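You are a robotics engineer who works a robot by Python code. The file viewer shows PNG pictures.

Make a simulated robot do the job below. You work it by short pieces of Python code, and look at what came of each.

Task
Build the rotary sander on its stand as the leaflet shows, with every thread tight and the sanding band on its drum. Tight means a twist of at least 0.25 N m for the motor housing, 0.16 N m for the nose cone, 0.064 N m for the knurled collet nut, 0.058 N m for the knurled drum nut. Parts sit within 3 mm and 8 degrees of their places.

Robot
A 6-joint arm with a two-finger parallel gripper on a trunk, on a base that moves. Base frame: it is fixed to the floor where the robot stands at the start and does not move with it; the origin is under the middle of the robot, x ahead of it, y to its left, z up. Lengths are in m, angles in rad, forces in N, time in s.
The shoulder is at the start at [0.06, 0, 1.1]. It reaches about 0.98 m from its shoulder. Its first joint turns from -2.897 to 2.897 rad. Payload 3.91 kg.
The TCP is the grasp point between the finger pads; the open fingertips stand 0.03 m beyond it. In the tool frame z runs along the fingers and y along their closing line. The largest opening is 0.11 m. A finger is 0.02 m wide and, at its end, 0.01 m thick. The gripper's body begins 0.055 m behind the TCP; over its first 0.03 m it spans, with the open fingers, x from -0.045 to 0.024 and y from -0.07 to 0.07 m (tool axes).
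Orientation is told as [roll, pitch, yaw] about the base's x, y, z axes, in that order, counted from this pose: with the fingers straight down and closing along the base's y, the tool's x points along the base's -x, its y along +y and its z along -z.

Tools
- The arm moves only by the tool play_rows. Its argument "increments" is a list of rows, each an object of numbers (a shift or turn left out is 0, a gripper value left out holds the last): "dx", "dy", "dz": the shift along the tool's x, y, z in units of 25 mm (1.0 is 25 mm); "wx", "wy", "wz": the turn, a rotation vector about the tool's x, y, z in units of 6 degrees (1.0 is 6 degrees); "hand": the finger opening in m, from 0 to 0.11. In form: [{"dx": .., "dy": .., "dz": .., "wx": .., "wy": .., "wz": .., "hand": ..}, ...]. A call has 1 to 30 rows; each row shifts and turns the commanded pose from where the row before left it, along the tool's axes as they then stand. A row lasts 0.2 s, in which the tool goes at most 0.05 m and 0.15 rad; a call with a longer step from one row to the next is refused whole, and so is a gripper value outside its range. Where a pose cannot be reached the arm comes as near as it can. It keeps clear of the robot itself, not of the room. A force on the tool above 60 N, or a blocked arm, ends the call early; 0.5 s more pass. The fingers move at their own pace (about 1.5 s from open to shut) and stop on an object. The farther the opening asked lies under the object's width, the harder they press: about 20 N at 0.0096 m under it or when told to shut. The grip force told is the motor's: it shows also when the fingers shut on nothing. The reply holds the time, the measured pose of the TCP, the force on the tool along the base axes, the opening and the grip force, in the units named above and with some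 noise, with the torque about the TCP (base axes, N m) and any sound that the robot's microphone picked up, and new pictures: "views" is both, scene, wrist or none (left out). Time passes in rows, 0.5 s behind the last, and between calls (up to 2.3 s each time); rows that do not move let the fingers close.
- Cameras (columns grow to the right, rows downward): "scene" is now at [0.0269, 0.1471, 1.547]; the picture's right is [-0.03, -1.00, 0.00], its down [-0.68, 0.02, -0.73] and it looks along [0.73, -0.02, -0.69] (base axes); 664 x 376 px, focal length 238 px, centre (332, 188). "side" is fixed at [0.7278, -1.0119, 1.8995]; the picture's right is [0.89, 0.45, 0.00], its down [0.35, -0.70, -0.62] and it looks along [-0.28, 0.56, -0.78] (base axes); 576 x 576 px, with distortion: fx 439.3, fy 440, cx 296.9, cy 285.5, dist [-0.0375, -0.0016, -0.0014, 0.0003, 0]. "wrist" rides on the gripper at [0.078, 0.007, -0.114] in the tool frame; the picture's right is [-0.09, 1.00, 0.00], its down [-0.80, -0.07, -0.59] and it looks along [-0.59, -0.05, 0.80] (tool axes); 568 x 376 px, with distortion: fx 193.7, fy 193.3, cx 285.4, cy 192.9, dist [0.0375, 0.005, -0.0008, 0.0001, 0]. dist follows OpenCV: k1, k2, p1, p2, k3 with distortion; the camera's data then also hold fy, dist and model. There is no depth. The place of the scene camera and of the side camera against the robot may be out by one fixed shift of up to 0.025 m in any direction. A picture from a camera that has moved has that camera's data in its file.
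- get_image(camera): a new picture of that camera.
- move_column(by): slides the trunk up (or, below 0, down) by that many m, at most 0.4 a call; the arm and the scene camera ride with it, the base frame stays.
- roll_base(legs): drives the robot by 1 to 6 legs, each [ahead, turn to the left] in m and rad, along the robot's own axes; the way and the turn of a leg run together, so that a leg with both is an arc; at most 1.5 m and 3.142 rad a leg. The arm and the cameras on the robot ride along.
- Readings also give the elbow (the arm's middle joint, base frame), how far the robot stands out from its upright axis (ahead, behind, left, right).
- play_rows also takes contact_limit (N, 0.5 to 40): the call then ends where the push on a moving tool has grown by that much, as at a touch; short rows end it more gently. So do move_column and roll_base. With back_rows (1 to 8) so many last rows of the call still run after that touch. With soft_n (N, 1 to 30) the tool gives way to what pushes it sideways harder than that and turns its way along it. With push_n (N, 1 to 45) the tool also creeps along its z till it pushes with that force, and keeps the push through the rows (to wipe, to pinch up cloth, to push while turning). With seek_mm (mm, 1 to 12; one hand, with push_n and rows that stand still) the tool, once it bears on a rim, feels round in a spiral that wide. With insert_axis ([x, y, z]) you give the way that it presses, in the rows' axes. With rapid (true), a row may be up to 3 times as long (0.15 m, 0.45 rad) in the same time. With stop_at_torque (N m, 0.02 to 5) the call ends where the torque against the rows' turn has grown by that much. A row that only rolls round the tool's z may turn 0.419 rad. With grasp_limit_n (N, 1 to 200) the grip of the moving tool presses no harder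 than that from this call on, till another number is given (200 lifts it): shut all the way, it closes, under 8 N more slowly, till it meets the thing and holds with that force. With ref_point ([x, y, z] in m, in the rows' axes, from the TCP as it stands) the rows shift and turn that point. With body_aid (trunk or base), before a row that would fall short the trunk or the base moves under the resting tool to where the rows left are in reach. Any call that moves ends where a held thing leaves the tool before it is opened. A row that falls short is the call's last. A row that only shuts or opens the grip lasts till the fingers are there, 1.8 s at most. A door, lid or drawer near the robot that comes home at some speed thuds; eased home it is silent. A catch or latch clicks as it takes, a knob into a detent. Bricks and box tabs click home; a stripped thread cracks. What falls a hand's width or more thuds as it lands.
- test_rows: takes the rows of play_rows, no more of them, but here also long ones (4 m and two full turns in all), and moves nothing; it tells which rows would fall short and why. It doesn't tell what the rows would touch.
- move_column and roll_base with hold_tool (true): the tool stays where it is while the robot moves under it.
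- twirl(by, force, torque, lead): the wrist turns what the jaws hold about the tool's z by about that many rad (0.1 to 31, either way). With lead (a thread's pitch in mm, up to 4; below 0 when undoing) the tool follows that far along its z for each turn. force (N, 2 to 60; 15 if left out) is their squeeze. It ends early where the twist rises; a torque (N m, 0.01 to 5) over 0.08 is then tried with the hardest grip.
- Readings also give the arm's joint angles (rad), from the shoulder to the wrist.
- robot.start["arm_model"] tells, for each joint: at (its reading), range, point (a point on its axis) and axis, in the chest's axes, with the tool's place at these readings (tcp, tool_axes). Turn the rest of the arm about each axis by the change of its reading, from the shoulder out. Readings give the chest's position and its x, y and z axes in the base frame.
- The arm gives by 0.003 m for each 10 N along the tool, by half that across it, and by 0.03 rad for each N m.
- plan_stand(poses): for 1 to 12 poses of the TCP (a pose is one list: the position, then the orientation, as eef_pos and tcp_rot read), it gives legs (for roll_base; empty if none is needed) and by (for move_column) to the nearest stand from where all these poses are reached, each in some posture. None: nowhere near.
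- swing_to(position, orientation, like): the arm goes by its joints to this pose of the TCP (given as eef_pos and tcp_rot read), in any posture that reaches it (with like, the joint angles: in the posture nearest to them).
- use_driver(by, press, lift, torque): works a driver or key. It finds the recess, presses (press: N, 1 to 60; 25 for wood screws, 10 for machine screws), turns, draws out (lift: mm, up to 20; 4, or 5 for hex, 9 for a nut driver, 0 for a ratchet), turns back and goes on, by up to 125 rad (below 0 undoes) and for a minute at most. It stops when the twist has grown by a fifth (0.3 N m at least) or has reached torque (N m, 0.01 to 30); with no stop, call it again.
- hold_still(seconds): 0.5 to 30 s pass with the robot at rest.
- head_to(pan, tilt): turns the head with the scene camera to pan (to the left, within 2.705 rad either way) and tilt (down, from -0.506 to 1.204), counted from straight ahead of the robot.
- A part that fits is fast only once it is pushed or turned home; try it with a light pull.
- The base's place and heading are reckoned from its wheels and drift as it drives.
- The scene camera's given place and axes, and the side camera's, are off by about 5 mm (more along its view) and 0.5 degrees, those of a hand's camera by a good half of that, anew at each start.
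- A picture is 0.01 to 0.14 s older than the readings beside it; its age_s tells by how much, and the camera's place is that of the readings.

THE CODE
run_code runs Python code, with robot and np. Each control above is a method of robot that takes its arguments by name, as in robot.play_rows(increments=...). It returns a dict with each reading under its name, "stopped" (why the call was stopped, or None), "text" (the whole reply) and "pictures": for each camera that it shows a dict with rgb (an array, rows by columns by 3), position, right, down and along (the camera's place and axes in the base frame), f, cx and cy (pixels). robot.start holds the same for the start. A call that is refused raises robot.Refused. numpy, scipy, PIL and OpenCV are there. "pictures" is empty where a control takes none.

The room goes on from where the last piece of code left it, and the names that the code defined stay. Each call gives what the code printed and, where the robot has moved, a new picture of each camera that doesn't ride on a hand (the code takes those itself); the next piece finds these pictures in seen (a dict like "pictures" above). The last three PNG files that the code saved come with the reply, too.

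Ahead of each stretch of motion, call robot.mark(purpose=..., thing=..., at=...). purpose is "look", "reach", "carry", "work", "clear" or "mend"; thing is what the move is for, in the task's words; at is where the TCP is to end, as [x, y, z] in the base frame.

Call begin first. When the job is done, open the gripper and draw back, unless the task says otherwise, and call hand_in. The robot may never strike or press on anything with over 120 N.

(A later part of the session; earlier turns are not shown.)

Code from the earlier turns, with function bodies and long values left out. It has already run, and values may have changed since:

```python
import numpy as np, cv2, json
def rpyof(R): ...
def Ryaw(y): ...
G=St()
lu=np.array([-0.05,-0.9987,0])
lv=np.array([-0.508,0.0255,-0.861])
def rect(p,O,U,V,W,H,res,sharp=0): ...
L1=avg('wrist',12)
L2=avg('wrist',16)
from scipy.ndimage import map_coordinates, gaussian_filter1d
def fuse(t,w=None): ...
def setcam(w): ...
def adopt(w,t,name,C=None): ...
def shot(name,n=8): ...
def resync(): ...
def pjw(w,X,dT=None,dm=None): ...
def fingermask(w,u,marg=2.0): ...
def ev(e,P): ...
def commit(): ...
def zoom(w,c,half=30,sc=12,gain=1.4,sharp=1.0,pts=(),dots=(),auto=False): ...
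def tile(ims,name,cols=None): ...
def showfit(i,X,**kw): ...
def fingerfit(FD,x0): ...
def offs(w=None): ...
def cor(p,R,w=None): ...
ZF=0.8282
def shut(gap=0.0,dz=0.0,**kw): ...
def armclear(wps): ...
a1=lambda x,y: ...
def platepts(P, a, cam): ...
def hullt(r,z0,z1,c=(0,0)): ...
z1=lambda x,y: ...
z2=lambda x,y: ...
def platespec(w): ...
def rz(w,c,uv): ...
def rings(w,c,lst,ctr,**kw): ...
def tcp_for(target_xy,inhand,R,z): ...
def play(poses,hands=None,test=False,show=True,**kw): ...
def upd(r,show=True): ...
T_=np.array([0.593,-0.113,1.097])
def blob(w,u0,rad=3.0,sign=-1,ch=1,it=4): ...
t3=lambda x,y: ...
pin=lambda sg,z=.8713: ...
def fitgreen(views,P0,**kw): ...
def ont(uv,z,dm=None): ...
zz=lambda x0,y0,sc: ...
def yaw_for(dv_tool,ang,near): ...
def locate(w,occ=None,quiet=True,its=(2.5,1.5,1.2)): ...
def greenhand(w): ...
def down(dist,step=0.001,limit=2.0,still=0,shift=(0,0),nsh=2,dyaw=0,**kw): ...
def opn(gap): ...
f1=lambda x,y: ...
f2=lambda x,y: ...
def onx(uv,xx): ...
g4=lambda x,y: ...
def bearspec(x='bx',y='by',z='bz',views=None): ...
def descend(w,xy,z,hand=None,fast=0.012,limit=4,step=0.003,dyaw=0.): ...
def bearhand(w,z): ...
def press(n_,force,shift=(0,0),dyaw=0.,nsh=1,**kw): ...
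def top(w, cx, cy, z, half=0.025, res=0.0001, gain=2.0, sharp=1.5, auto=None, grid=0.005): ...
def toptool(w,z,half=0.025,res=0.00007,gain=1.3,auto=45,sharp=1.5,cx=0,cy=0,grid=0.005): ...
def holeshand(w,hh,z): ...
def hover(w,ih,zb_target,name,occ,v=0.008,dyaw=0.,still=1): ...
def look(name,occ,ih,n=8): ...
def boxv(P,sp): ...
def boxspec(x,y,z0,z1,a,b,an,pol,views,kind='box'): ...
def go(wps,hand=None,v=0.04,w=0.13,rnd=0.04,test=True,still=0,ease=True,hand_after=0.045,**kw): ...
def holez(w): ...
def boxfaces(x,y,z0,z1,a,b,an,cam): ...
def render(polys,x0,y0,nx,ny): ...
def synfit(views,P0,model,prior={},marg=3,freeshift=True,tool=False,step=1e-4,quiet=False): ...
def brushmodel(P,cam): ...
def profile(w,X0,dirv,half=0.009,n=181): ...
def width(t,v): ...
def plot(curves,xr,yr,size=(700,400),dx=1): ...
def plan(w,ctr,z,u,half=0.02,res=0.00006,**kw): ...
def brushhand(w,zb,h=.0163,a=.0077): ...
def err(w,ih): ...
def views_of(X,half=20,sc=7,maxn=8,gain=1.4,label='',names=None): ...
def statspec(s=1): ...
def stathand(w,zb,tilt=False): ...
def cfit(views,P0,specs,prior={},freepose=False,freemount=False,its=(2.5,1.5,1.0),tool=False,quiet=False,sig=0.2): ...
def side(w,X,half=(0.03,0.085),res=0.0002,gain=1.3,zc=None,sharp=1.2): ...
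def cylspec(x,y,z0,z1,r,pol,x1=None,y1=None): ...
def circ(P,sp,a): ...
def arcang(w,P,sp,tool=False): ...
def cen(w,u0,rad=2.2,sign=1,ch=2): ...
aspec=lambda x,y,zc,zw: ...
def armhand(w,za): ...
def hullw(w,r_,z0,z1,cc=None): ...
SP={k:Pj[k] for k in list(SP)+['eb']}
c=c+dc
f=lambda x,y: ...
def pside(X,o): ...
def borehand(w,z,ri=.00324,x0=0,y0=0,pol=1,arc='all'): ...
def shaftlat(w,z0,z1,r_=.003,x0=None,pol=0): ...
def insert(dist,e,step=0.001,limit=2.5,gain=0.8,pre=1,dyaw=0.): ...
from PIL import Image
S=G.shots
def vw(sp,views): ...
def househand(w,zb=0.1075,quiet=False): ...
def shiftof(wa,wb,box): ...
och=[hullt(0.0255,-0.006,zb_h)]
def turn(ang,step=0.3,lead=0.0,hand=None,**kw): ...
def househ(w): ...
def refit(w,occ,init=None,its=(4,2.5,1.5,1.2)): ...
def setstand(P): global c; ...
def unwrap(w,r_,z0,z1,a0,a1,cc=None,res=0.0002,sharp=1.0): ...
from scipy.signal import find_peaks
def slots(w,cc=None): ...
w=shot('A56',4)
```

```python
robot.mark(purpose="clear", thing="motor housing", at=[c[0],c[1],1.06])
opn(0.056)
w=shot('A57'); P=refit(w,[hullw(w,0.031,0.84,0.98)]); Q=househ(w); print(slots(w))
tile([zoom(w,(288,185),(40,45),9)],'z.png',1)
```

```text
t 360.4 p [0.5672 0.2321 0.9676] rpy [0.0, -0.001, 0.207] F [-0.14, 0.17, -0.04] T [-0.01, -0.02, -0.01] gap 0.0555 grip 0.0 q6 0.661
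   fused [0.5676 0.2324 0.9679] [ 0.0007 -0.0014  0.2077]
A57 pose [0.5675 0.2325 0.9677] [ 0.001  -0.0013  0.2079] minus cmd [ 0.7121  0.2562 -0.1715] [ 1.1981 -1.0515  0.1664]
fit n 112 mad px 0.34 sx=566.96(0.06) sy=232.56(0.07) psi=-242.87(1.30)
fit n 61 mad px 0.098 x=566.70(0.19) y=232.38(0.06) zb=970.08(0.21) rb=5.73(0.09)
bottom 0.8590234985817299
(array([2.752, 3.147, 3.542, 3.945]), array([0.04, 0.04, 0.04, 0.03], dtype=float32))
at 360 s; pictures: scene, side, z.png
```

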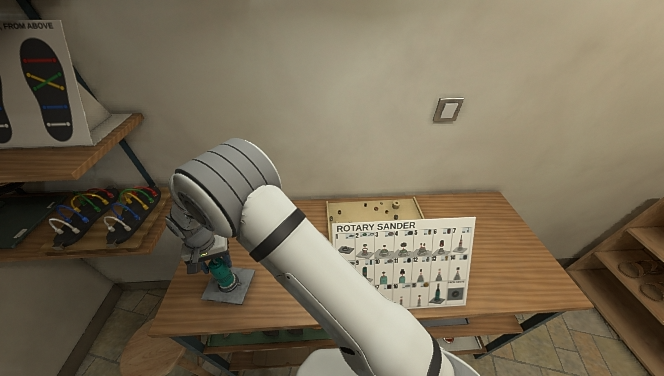

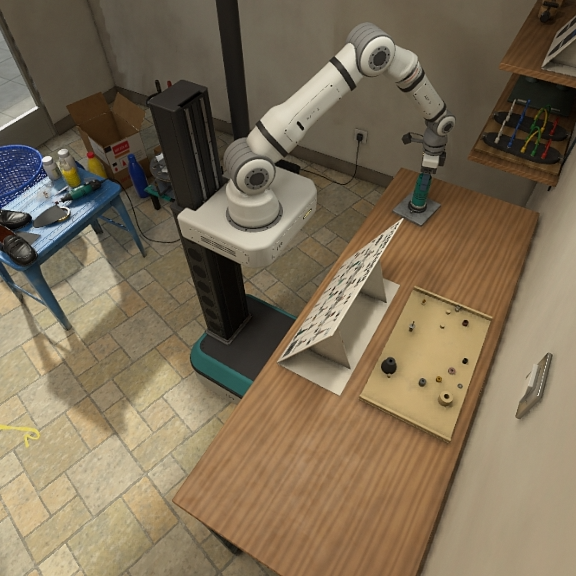

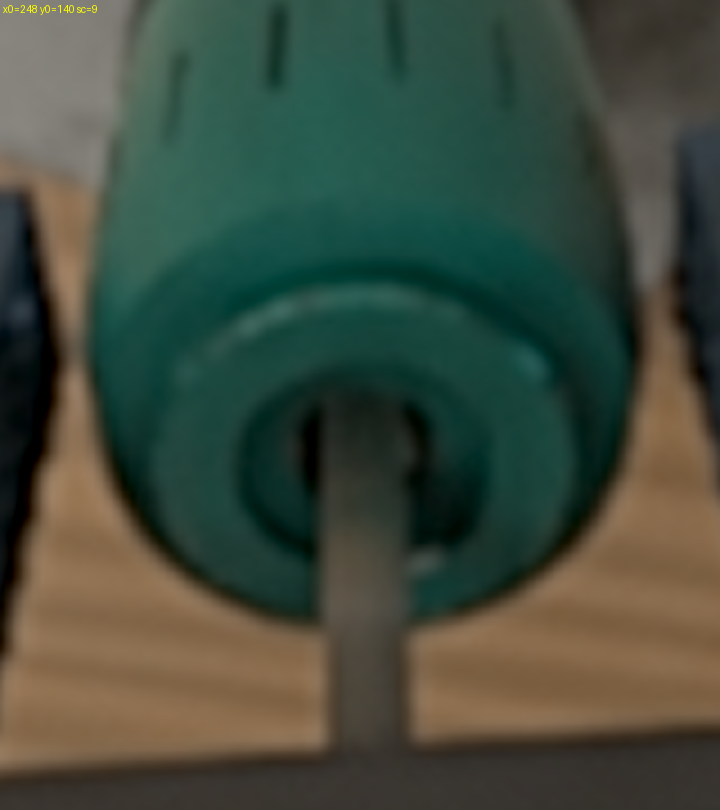

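```python
vsn=[S[k] for k in ['A52','A53','A55','A56','A57']]
S['A52']['occ']=[hullw(S['A52'],0.031,0.84,0.98)]
pr={k:0 for k in SP}; pr.update(sx=.01,sy=.01,psi=.1)
P=cfit(vsn,dict(SP),[platespec(v) for v in vsn],prior=pr,freepose=True,its=(2.5,1.5,1.2)); commit(); setstand(P)
w=S['A57']; print(w['T'][0]); Q=househ(w); s=shaftlat(w,1.0-0.004,1.006,pol=1); s=shaftlat(w,0.975,0.985,pol=0)
Xb=[0.8441,-0.3498,ZF+0.006]
tile(views_of(Xb,half=14,sc=9,maxn=8),'z.png',4)
```

```text
fit n 566 mad px 0.229 sx=566.73(0.22) sy=232.36(0.22) psi=-244.05(0.79)
dT [[ 0.0127  0.1142 -0.0231 -0.1738 -0.3027  0.4298]
 [ 0.2537  0.114  -0.0946 -0.0665 -0.2574  0.2366]
 [ 0.0139  0.0922 -0.3003 -0.2213 -0.0908  0.6131]
 [-0.1425 -0.1652 -0.5722 -0.305   0.1814 -0.6668]
 [-0.1376 -0.1547 -0.6989 -0.2628  0.1911 -0.5897]]
stand [0.5669 0.2323] -0.24404815923816378 from start [14.2955 22.786 ] -25.427757382158433
[0.5674 0.2323 0.967 ]
fit n 61 mad px 0.088 x=566.97(0.19) y=232.30(0.06) zb=968.94(0.21) rb=5.79(0.09)
bottom 0.8578839891036794
fit n 5 mad px 0.028 s=-0.06(0.09) r=2.85(0.08)
fit n 14 mad px 0.118 s=-0.15(0.07) r=2.93(0.07)
at 360 s; pictures: z.png
```

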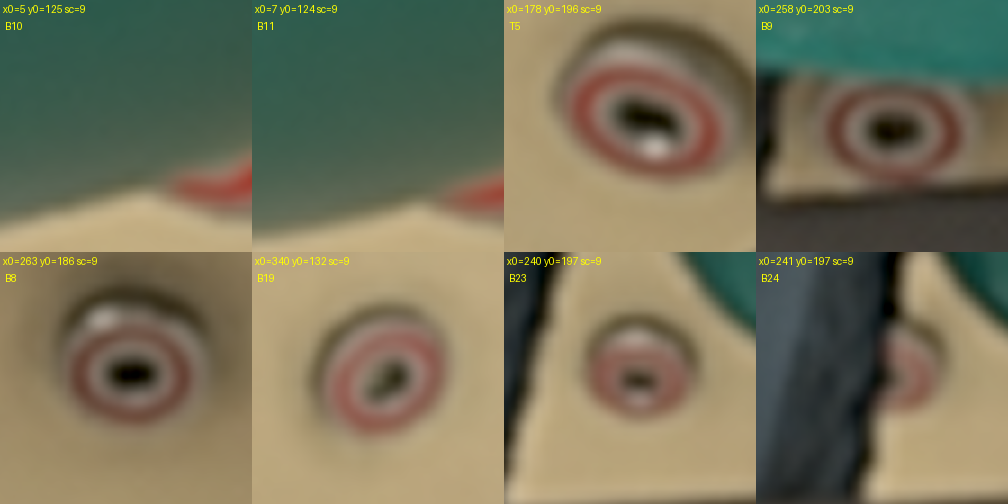

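```python
bv=[S[k] for k in ['T5','B8','B19','B23']]
BP=cfit(bv,dict(bx=Xb[0],by=Xb[1],bz=Xb[2],r1=.00757,r2=.00507),bearspec(),prior=dict(r1=1e-4,r2=1e-4),freepose=True)
robot.mark(purpose="reach", thing="front bearing", at=[BP['bx'],BP['by'],0.861])
p=G.C[:3,3].copy(); yb=1.7
wps=[(np.array([p[0],p[1],1.07]),Ryaw(0.21)),(np.array([0.76,0.0,1.04]),Ryaw(0.8)),(np.array([BP['bx'],BP['by']+0.02,0.93]),Ryaw(yb)),(np.array([BP['bx'],BP['by'],0.884]),Ryaw(yb))]
armclear(wps)
r=go(wps,hand=0.030,rnd=0.03,still=1,hand_after=0.07)
w=shot('B25')
BP=cfit(bv+[w],BP,bearspec(),prior=dict(r1=1e-4,r2=1e-4),freepose=True); 
tile([showfit(len(bv),[BP['bx'],BP['by'],BP['bz']],half=(70,55),sc=7)],'z.png',1); commit(); print(w['T'][0])
```

```text
fit n 188 mad px 0.241 bx=843.95(0.42) by=-349.16(0.26) bz=833.40(0.55) r1=7.72(0.05) r2=5.01(0.05)
dT [[ 0.1565 -0.1385  0.2205 -0.1329 -0.0008  0.0682]
 [-0.025   0.2661  0.0201  0.1151  0.0312  0.0985]
 [-0.0387 -0.0379 -0.0877 -0.1247  0.0445  0.0264]
 [-0.0924 -0.0913 -0.151  -0.0627  0.2539 -0.0862]]
arm axis clear 0.182 camera/body clear 0.136
t 365.3 p [ 0.8453 -0.3488  0.8844] rpy [-0.001, -0.001, 1.701] F [0.3, 0.5, -0.5] T [0.01, 0.02, 0.02] gap 0.0296 grip 0.1 q6 -1.89
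   fused [ 0.8461 -0.3489  0.884 ] [-0.0008 -0.0022  1.7014]
B25 pose [ 0.8459 -0.3488  0.8839] [-0.0006 -0.0019  1.7014] minus cmd [ 1.9758  0.316  -0.0805] [ 1.9487 -0.3707  1.4218]
fit n 248 mad px 0.279 bx=843.83(0.30) by=-349.09(0.23) bz=833.22(0.43) r1=7.55(0.04) r2=5.08(0.04)
dT [[ 0.0536 -0.0776  0.1371 -0.0701  0.0209  0.016 ]
 [-0.0926  0.3023 -0.1244  0.1432  0.1561  0.1071]
 [-0.1551  0.0457 -0.073  -0.03    0.1491  0.0986]
 [-0.0871 -0.1741 -0.1339 -0.1345  0.2228 -0.1577]
 [ 0.2819 -0.0968  0.1946  0.0262 -0.0944  0.0021]]
[ 0.8462 -0.3489  0.8841]
at 365 s; pictures: scene, side, z.png
```

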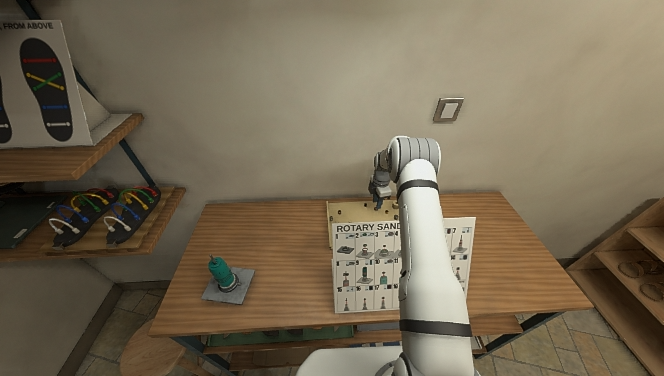

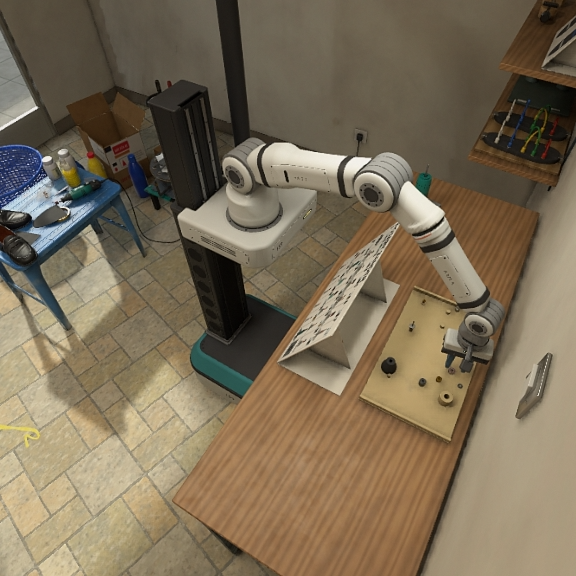

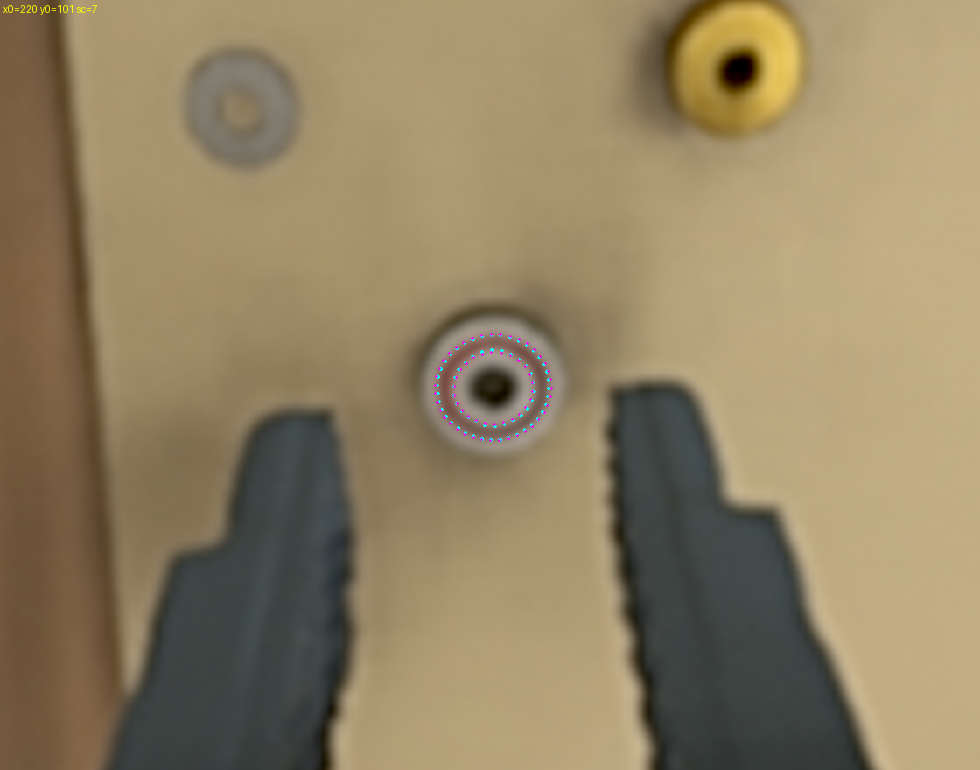

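```python
r=descend(w,(BP['bx'],BP['by']),0.8610,step=0.003,limit=4)
w=shot('B26',4); print(w['T'][0][2]-ZF-0.03)
Q=bearhand(w,w['T'][0][2]-ZF-0.006)
```

```text
t 367.4 p [ 0.8435 -0.3483  0.8605] rpy [-0.001, -0.001, 1.699] F [0.2, -0.9, -0.5] T [-0.04, 0.05, 0.04] gap 0.0296 grip 0.1 q6 -1.888
   fused [ 0.8438 -0.3484  0.8607] [-0.0003 -0.0023  1.6994]
B26 pose [ 0.8436 -0.3485  0.8606] [-0.0002 -0.0021  1.6994] minus cmd [ 2.0089  0.8344 -0.2417] [ 2.157   0.0677 -0.5591]
0.002444162161179514
fit n 73 mad px 0.116 bx=1.38(0.17) by=0.40(0.05) bz=26.53(0.30) r1=7.32(0.05) r2=5.18(0.05)
at 367 s; pictures: scene, side
```

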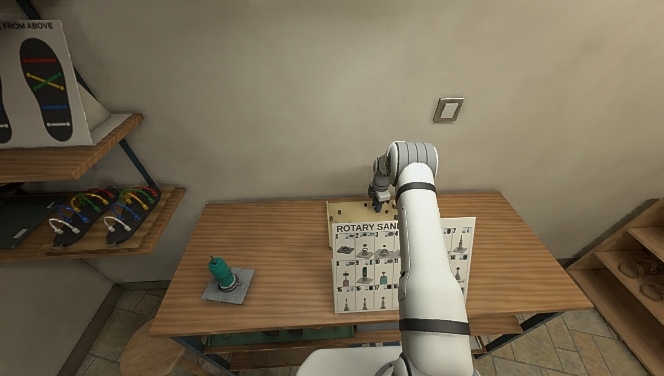

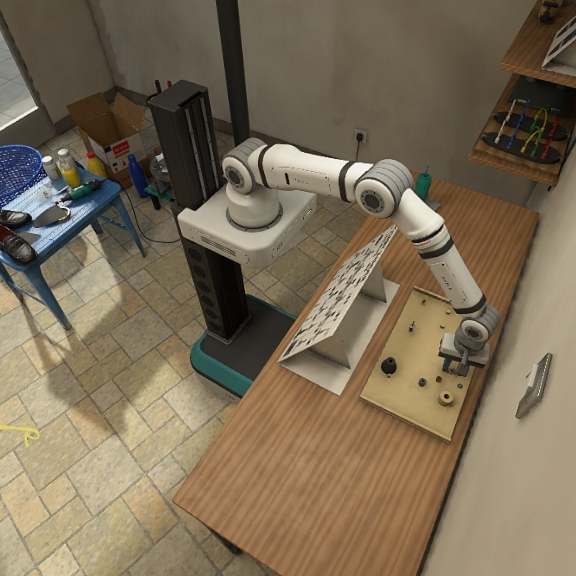

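```python
sh=w['T'][1]@np.array([0.0006,0.0002,0]); sh[2]=-0.0007
p=G.C[:3,3]+sh; R=G.C[:3,:3].copy()
r=play([(p,R),(p,R)],[0.025,0.0])
w=shot('B27'); zt=w['T'][0][2]-ZF-0.006; Q=bearhand(w,zt)
for k in ['B8','B9']:
    print(k,S[k]['T'][0],S[k]['gap'])
Q9=bearhand(S['B9'],S['B9']['T'][0][2]-ZF-0.006)
Q=bearhand(w,zt); print(w['T'][1].T@(np.array([BP['bx'],BP['by'],BP['bz']])-w['T'][0])*1e3)
tile([zoom(S['B9'],(288,165),22,14),showfit(0,[0,0,zt],half=22,sc=14)],'z.png',2)
```

```text
t 368.4 p [ 0.8441 -0.3487  0.8606] rpy [-0.001, -0.001, 1.699] F [-0.3, -0.3, 0.5] T [0.01, -0.01, -0.01] gap 0.0174 grip 19.6 q6 -1.89
   fused [ 0.8445 -0.3491  0.8608] [-0.0014 -0.002   1.7   ]
B27 pose [ 0.8445 -0.349   0.8607] [-0.0012 -0.0018  1.6998] minus cmd [3.0367 0.91   0.514 ] [ 1.9711 -0.9369 -0.1645]
fit n 73 mad px 0.176 bx=0.13(0.18) by=0.05(0.05) bz=26.54(0.30) r1=7.38(0.05) r2=5.22(0.05)
B8 [ 0.7909 -0.3389  0.8877] 0.0499
B9 [ 0.7909 -0.3357  0.8604] 0.0379
fit n 12 mad px 0.193 bx=-1.73(0.28) by=1.39(0.31) bz=26.19(0.30) r1=7.54(0.09) r2=5.05(0.10)
fit n 73 mad px 0.176 bx=0.13(0.18) by=0.05(0.05) bz=26.54(0.30) r1=7.38(0.05) r2=5.22(0.05)
[ 0.0352  0.6936 27.4817]
at 368 s; pictures: scene, side, z.png
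```

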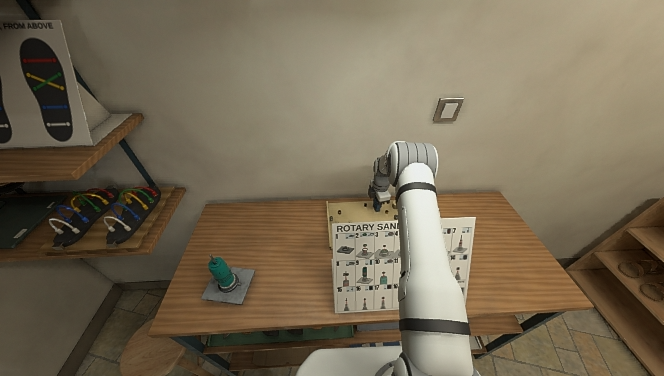

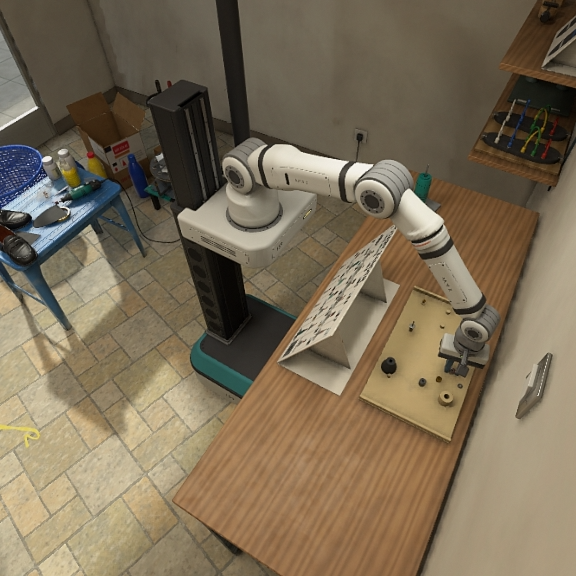

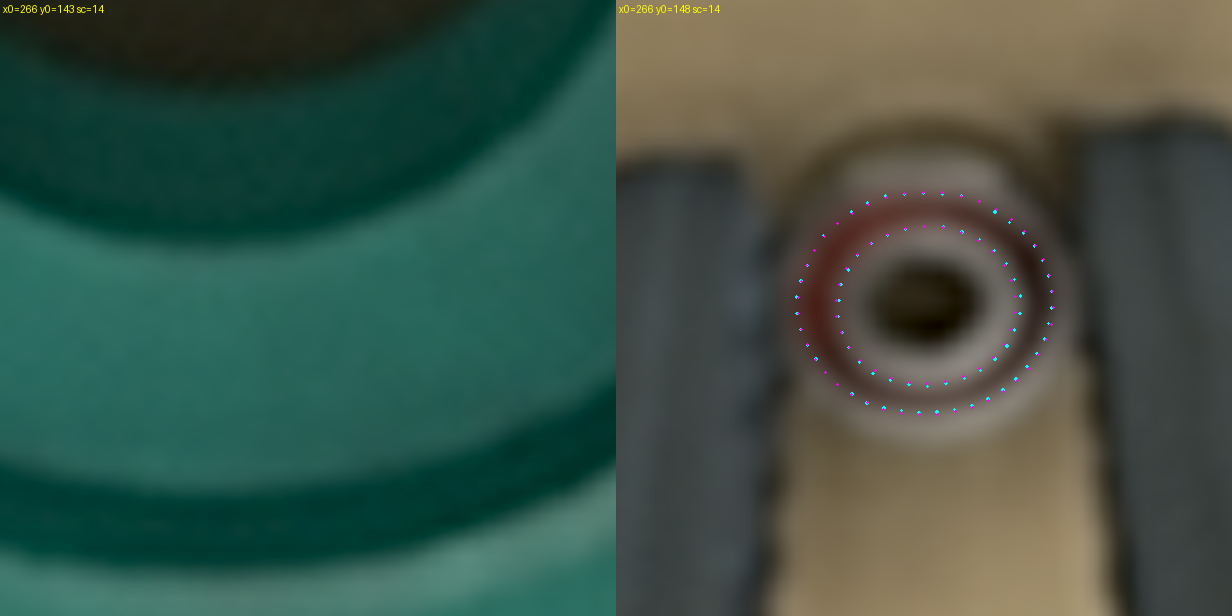

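```python
ih=[-0.0001,0.0,0.0328]; ocb=[hullt(0.011,0.025,0.034)]
robot.mark(purpose="carry", thing="front bearing", at=[c[0],c[1],1.002])
p=G.C[:3,3].copy(); R=Ryaw(yb); cc=c-np.array([0.0012,0.0003])
wps=[(np.array([p[0],p[1],0.93]),R),(np.array([0.76,0.0,1.06]),R),(np.array([cc[0],cc[1],1.085]),R),(np.array([cc[0],cc[1],1.053]),R)]
armclear(wps)
r=go(wps,rnd=0.025,still=1)
w=shot('A58'); Q=bearhand(w,zt); ocs=lambda w:[hullw(w,0.031,0.84,0.975)]+ocb
locate(w,ocs(w)); e,zb=err(w,ih); print(e*1e3,zb)
Q2=househ(w); s=shaftlat(w,0.975,0.995)
tile([zoom(w,(288,150),(40,40),11)],'z.png',1)
```

```text
arm axis clear 0.18 camera/body clear 0.133
t 373.1 p [0.5656 0.2306 1.0519] rpy [-0.001, -0.001, 1.699] F [-0.6, 0.3, -0.6] T [0.0, -0.01, 0.01] gap 0.0174 grip 20.2 q6 -0.834
   fused [0.5664 0.2311 1.0525] [-0.0019 -0.0026  1.7001]
A58 pose [0.5667 0.2312 1.0521] [-0.0018 -0.0023  1.7   ] minus cmd [ 0.9236 -0.8118 -0.8577] [ 2.5416 -1.5281 -0.0379]
fit n 73 mad px 0.335 bx=0.26(0.18) by=0.13(0.06) bz=26.50(0.30) r1=7.59(0.06) r2=5.03(0.05)
located n 110 dT [-0.1181  0.3054  0.6802  0.2326  0.4957 -0.8043]
[-0.3733 -0.6162] 1.0200229533583829
fit n 24 mad px 0.126 x=567.02(0.10) y=232.30(0.19) zb=970.40(0.48) rb=5.76(0.13)
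bottom 0.85934488491131
fit n 14 mad px 0.189 s=-0.25(0.10) r=3.03(0.10)
at 373 s; pictures: scene, side, z.png
```

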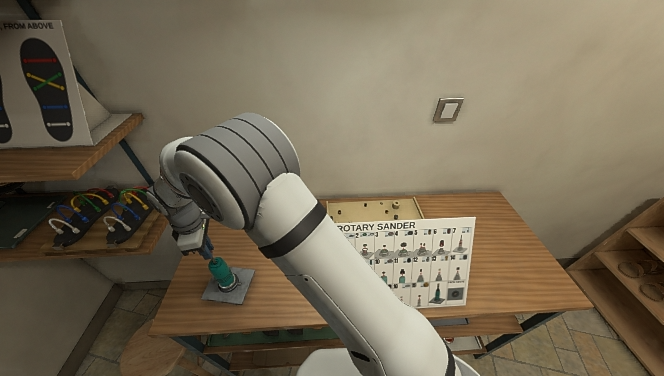

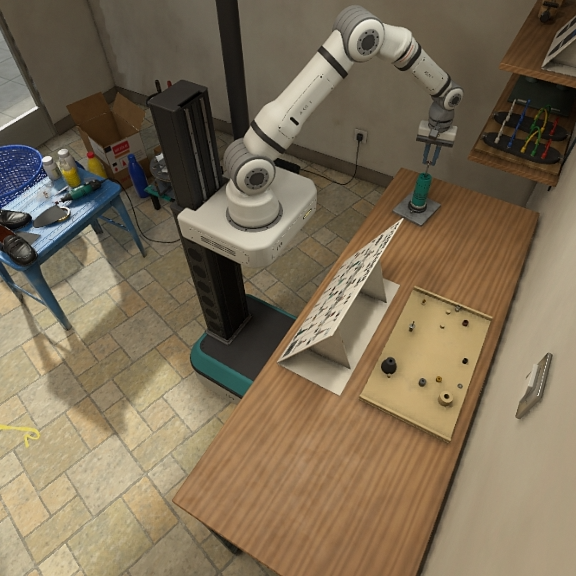

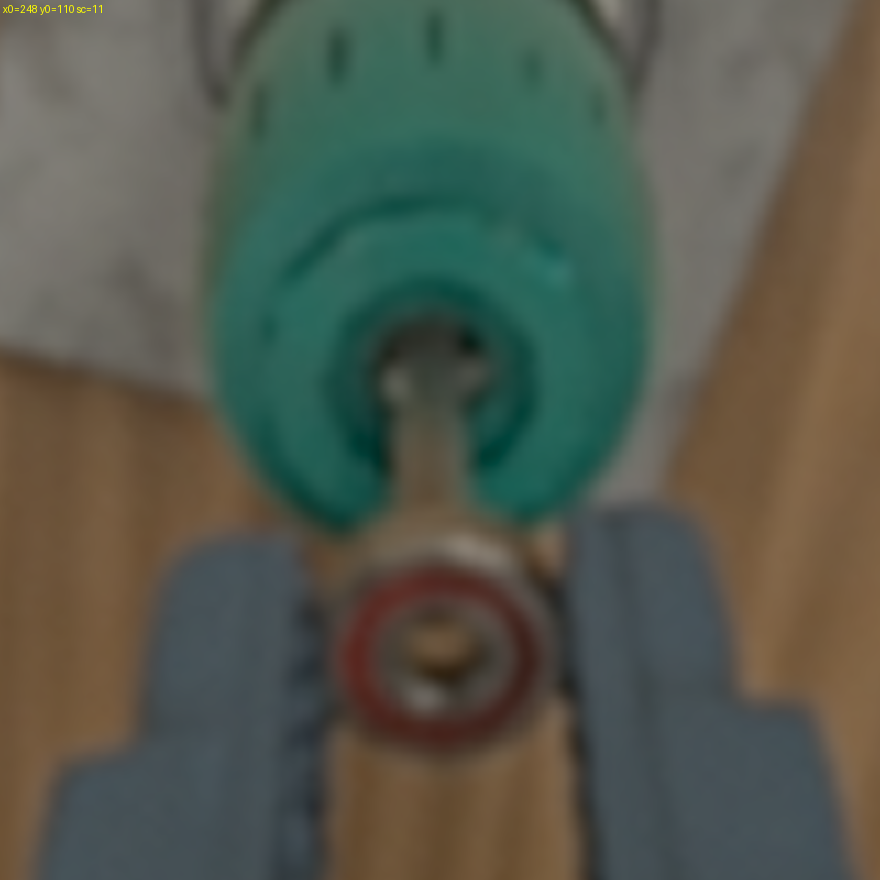

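```python
G.tgt=np.array([0.0002,0.0001]); e,zb=err(w,ih); print(e*1e3)
r=insert(0.014,e,step=0.001,limit=2.5,gain=0.9,pre=1)
w=shot('A59'); locate(w,ocs(w)); e,zb=err(w,ih); print(e*1e3,zb)
tile([zoom(w,(288,155),(35,35),12)],'z.png',1)
```

```text
[-0.5733 -0.7162]
t 376.5 p [0.5659 0.2332 1.0384] rpy [-0.001, -0.001, 1.699] F [0.8, -0.4, -0.3] T [0.02, -0.02, -0.03] gap 0.0174 grip 20.0 q6 -0.833
   fused [0.5668 0.2327 1.0384] [-0.0008 -0.0018  1.7001]
A59 pose [0.5667 0.2328 1.0384] [-0.0007 -0.0014  1.7002] minus cmd [ 0.4902  0.1742 -0.6402] [ 1.4743 -0.5041  0.2408]
located n 109 dT [-0.0569  0.2166  0.9515  0.0915  0.3689 -0.84  ]
[-0.4591  0.7859] 1.0065115248972571
at 377 s; pictures: scene, side, z.png
```

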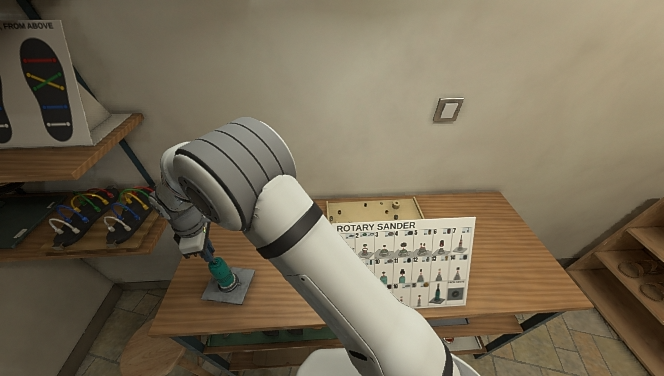

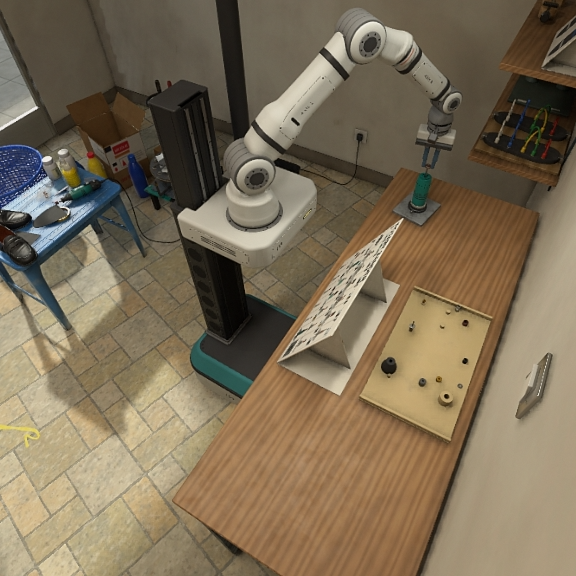

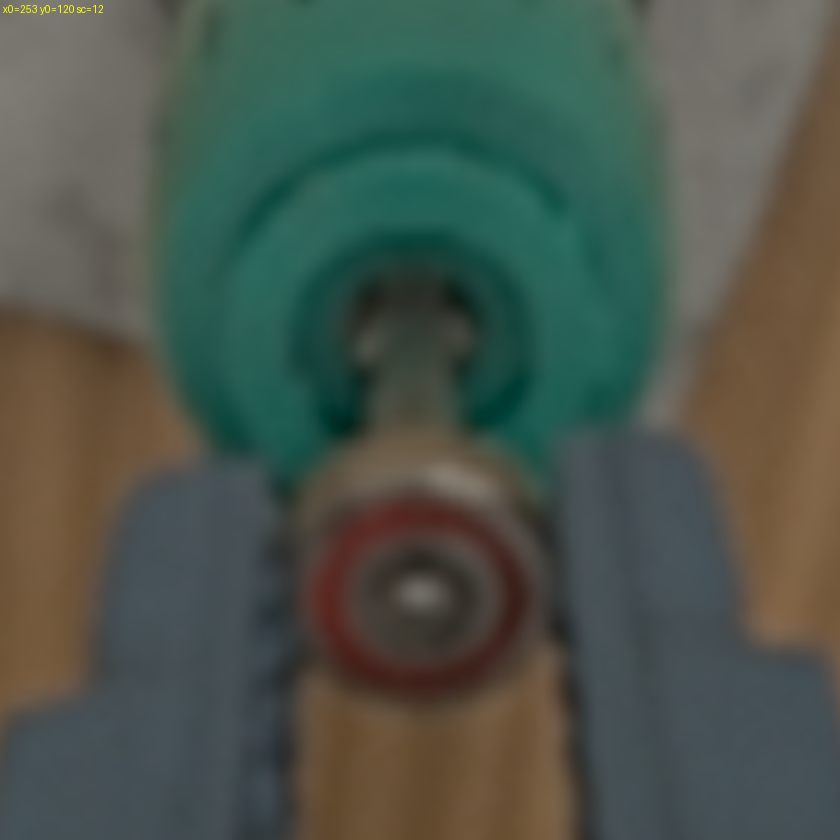

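```python
r=insert(0.030,e,step=0.003,limit=3.0,gain=0.6,pre=0)
if not r['stopped']: r=down(0.010,step=0.001,limit=3.0)
w=shot('A60'); locate(w,ocs(w)); e,zb=err(w,ih); print(e*1e3,zb); Q=bearhand(w,zt)
tile([zoom(w,(288,160),(35,35),12)],'z.png',1)
```

```text
t 378.9 p [0.5668 0.233  1.0069] rpy [-0.001, -0.001, 1.699] F [-0.3, 0.0, 0.3] T [0.02, -0.01, -0.01] gap 0.0174 grip 20.0 q6 -0.834
   fused [0.5671 0.232  1.0076] [ 0.0001 -0.0009  1.7001]
t 381.2 p [0.5659 0.2337 1.003 ] rpy [-0.001, -0.001, 1.699] F [-0.2, -0.3, 1.4] T [0.01, 0.04, 0.01] gap 0.0174 grip 20.4 q6 -0.833
   >> stopped in row 9: the force on the tool changed by as much as was asked; the commanded pose now lies on the row's line, as far along as the tool got
   fused [0.5668 0.233  1.0026] [-0.0009 -0.0018  1.7001]
A60 pose [0.5667 0.233  1.0026] [-0.0007 -0.0014  1.7   ] minus cmd [ 0.1976  0.7996 -1.3906] [ 1.495  -0.5533 -0.0064]
located n 109 dT [ 0.1818 -0.1172  0.6516 -0.3746  0.0325 -0.7804]
[-0.2248  0.5914] 0.9704128848119551
fit n 60 mad px 0.295 bx=0.18(0.19) by=0.02(0.06) bz=26.50(0.30) r1=7.57(0.06) r2=5.06(0.06)
at 381 s; pictures: scene, side, z.png
```

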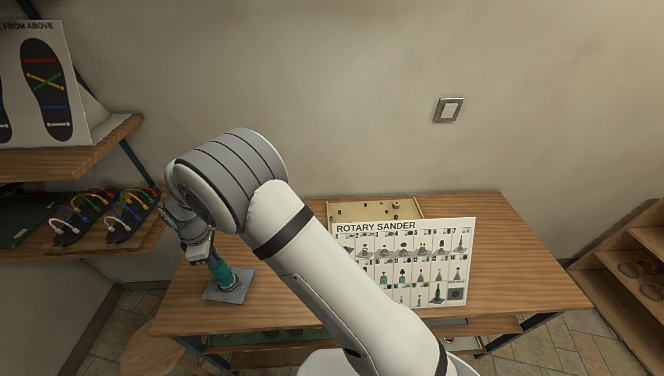

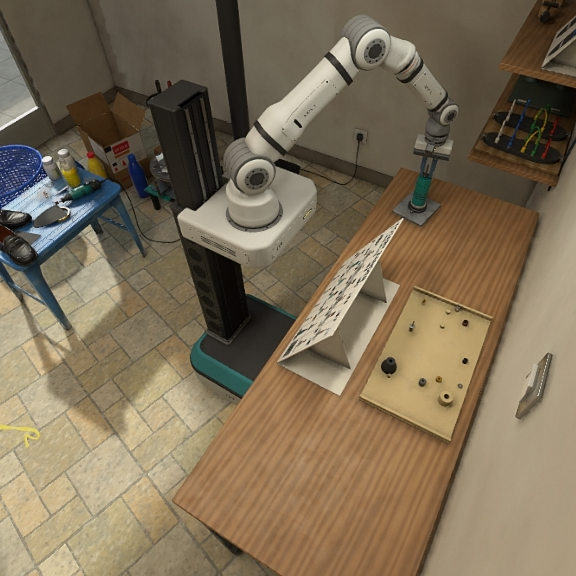

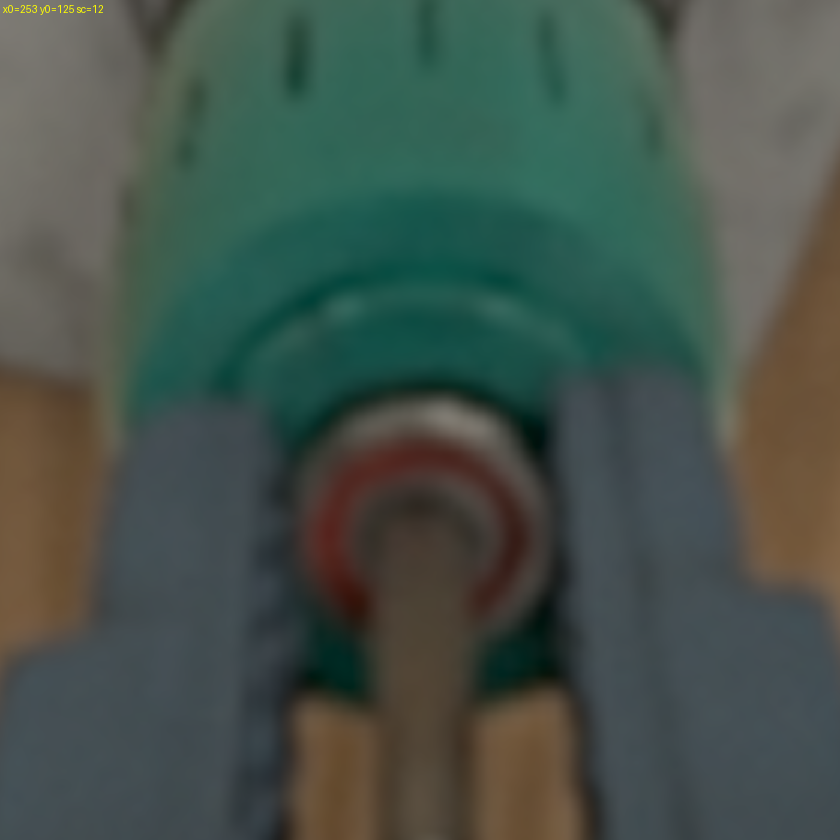

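```python
robot.mark(purpose="clear", thing="front bearing", at=[c[0],c[1],1.06])
p=G.C[:3,3].copy(); R=G.C[:3,:3].copy()
r=play([(p+[0,0,0.001],R),(p+[0,0,0.001],R)],[0.046,0.046])
w=shot('A61'); locate(w,[hullw(w,0.031,0.84,0.975)])
Q=cfit([w],dict(bx=c[0],by=c[1],bz=0.975,r1=.00757,r2=.00507),bearspec(),prior=dict(bx=2e-4,by=2e-4,r1=1e-4,r2=1e-4)); Q2=househ(w)
tile([zoom(w,(288,160),(35,35),12)],'z.png',1)
Xc=np.array([0.688,-0.413,0.85])
tile([side(S[k],Xc,half=(0.035,0.04),res=0.0002,gain=2.2) for k in ['T1','T2','B16','B17','B20','B21','B22','B23']],'a.png',4)
```

```text
t 381.8 p [0.5669 0.2327 1.0035] rpy [0.001, -0.001, 1.699] F [0.0, -0.9, 0.3] T [-0.01, 0.03, 0.0] gap 0.0462 grip 0.1 q6 -0.833
   fused [0.5672 0.2326 1.0034] [-0.     -0.0018  1.7001]
A61 pose [0.5671 0.2326 1.0036] [ 0.0002 -0.0017  1.7002] minus cmd [ 0.6134  0.4566 -1.3383] [1.7088 0.4248 0.2138]
located n 109 dT [ 0.055   0.1742  0.357  -0.0422  0.2105 -1.0921]
fit n 63 mad px 0.175 bx=567.10(0.05) by=232.28(0.20) bz=976.75(0.38) r1=7.63(0.06) r2=5.07(0.05)
fit n 53 mad px 0.092 x=567.13(0.07) y=232.41(0.19) zb=969.96(0.29) rb=5.40(0.13)
bottom 0.8589086950115655
at 382 s; pictures: scene, side, z.png, a.png
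```

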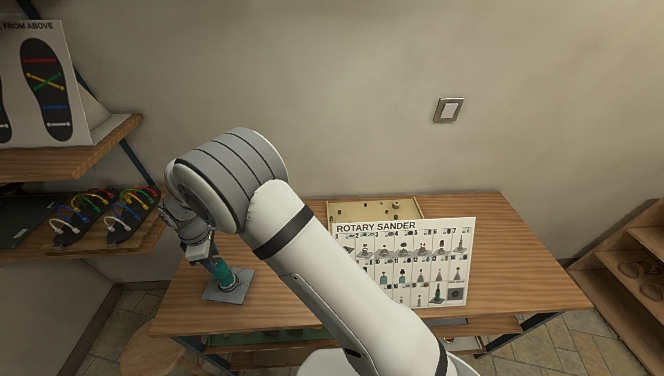

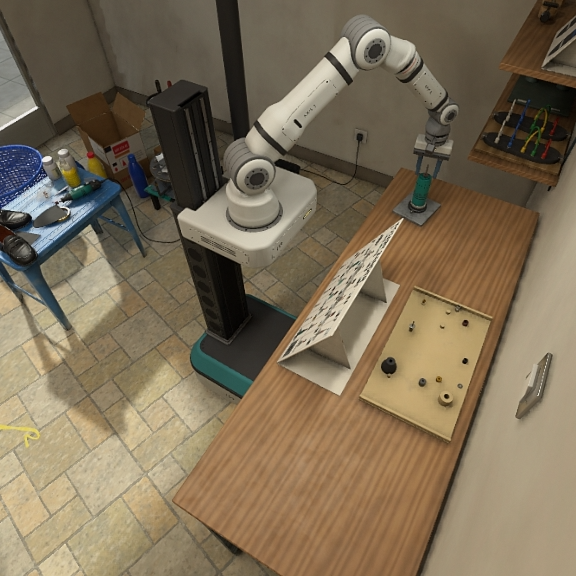

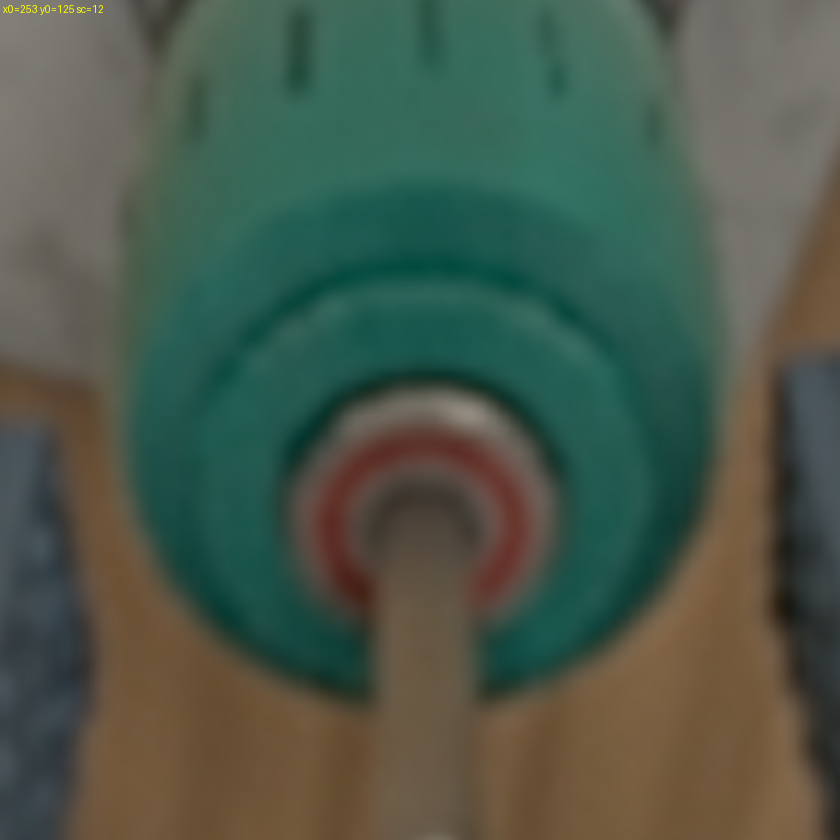

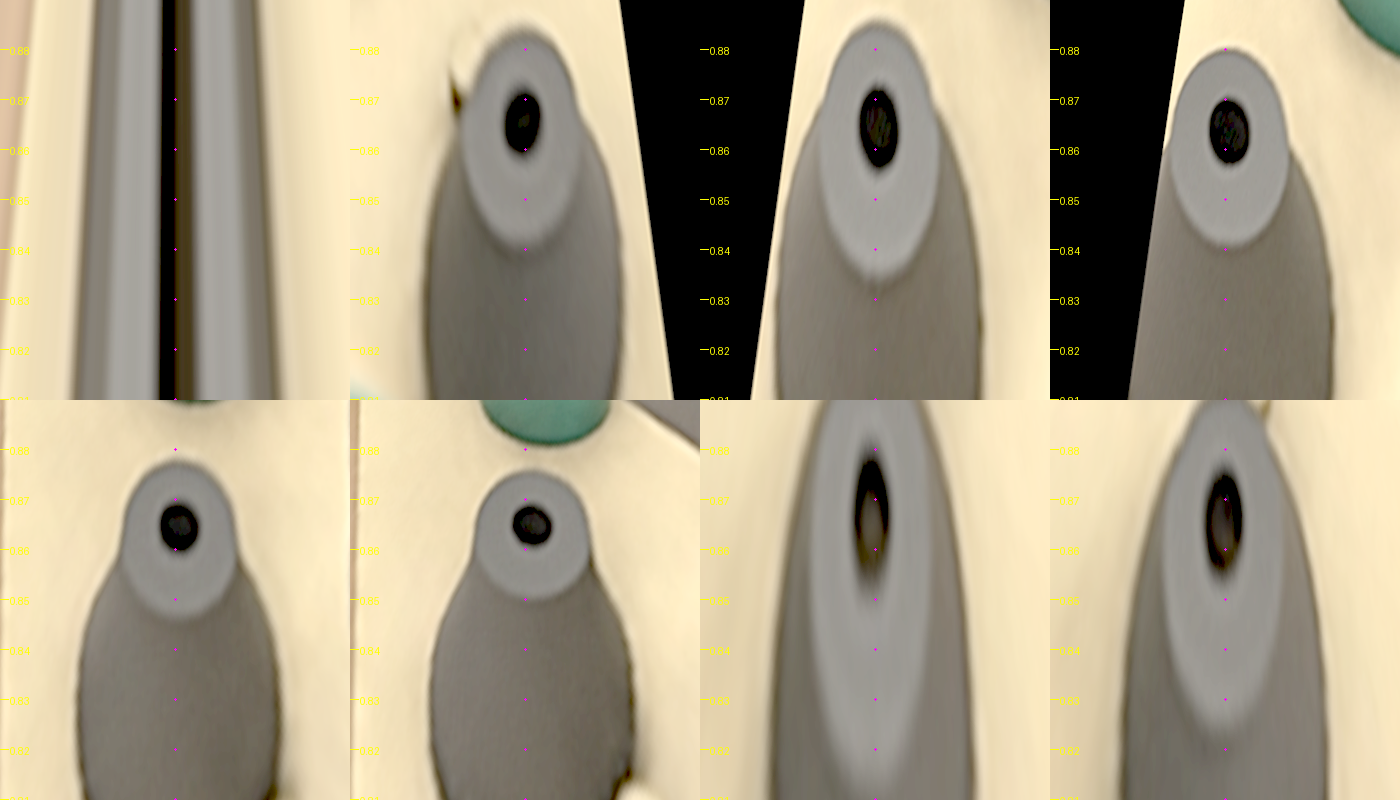

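```python
DK=[1,1,0.6]
cv_=[S[k] for k in ['T1','T2','B16','B17','B20','B21','B22','B23']]
CP=cfit(cv_,dict(x=.6885,y=-.413,zt=.865,ri=.0038,rt=.0115,r0=.02,z1=.836),[('x','y','zt','ri','all',1),('x','y',ZF,'r0','near',DK),('x','y','zt','rt','far',DK,[S[k] for k in ['B20','B21','B17']])],prior=dict(z1=0),freepose=True,its=(3,2,1.5))
ims=[showfit(i,[CP['x'],CP['y'],.845],half=45,sc=6) for i in (2,3,4,5,6,7)]
tile(ims,'z.png',3); commit()
O=np.array(T_)-0.01*np.array(lu)
def leaf(L,px,py,h=60,res=0.00006):
    return Image.fromarray((255*(rect(L,O+np.array(lu)*(px-h)*0.0003+np.array(lv)*(py-h)*0.0003,np.array(lu),np.array(lv),2*h*0.0003,2*h*0.0003,res,1.5)/200.).clip(0,1)**0.6).astype(np.uint8))
tile([leaf(L1,815,462,40),leaf(L2,815,452,40),leaf(L1,760,590,40),leaf(L1,945,660,40),leaf(L1,1132,810,40),leaf(L1,1132,765,40)],'a.png',3)
```

```text
fit n 465 mad px 0.1 x=688.75(0.17) y=-413.18(0.18) zt=864.84(0.16) ri=4.34(0.02) rt=11.62(0.04) r0=20.42(0.07)
at 382 s; pictures: z.png, a.png
```

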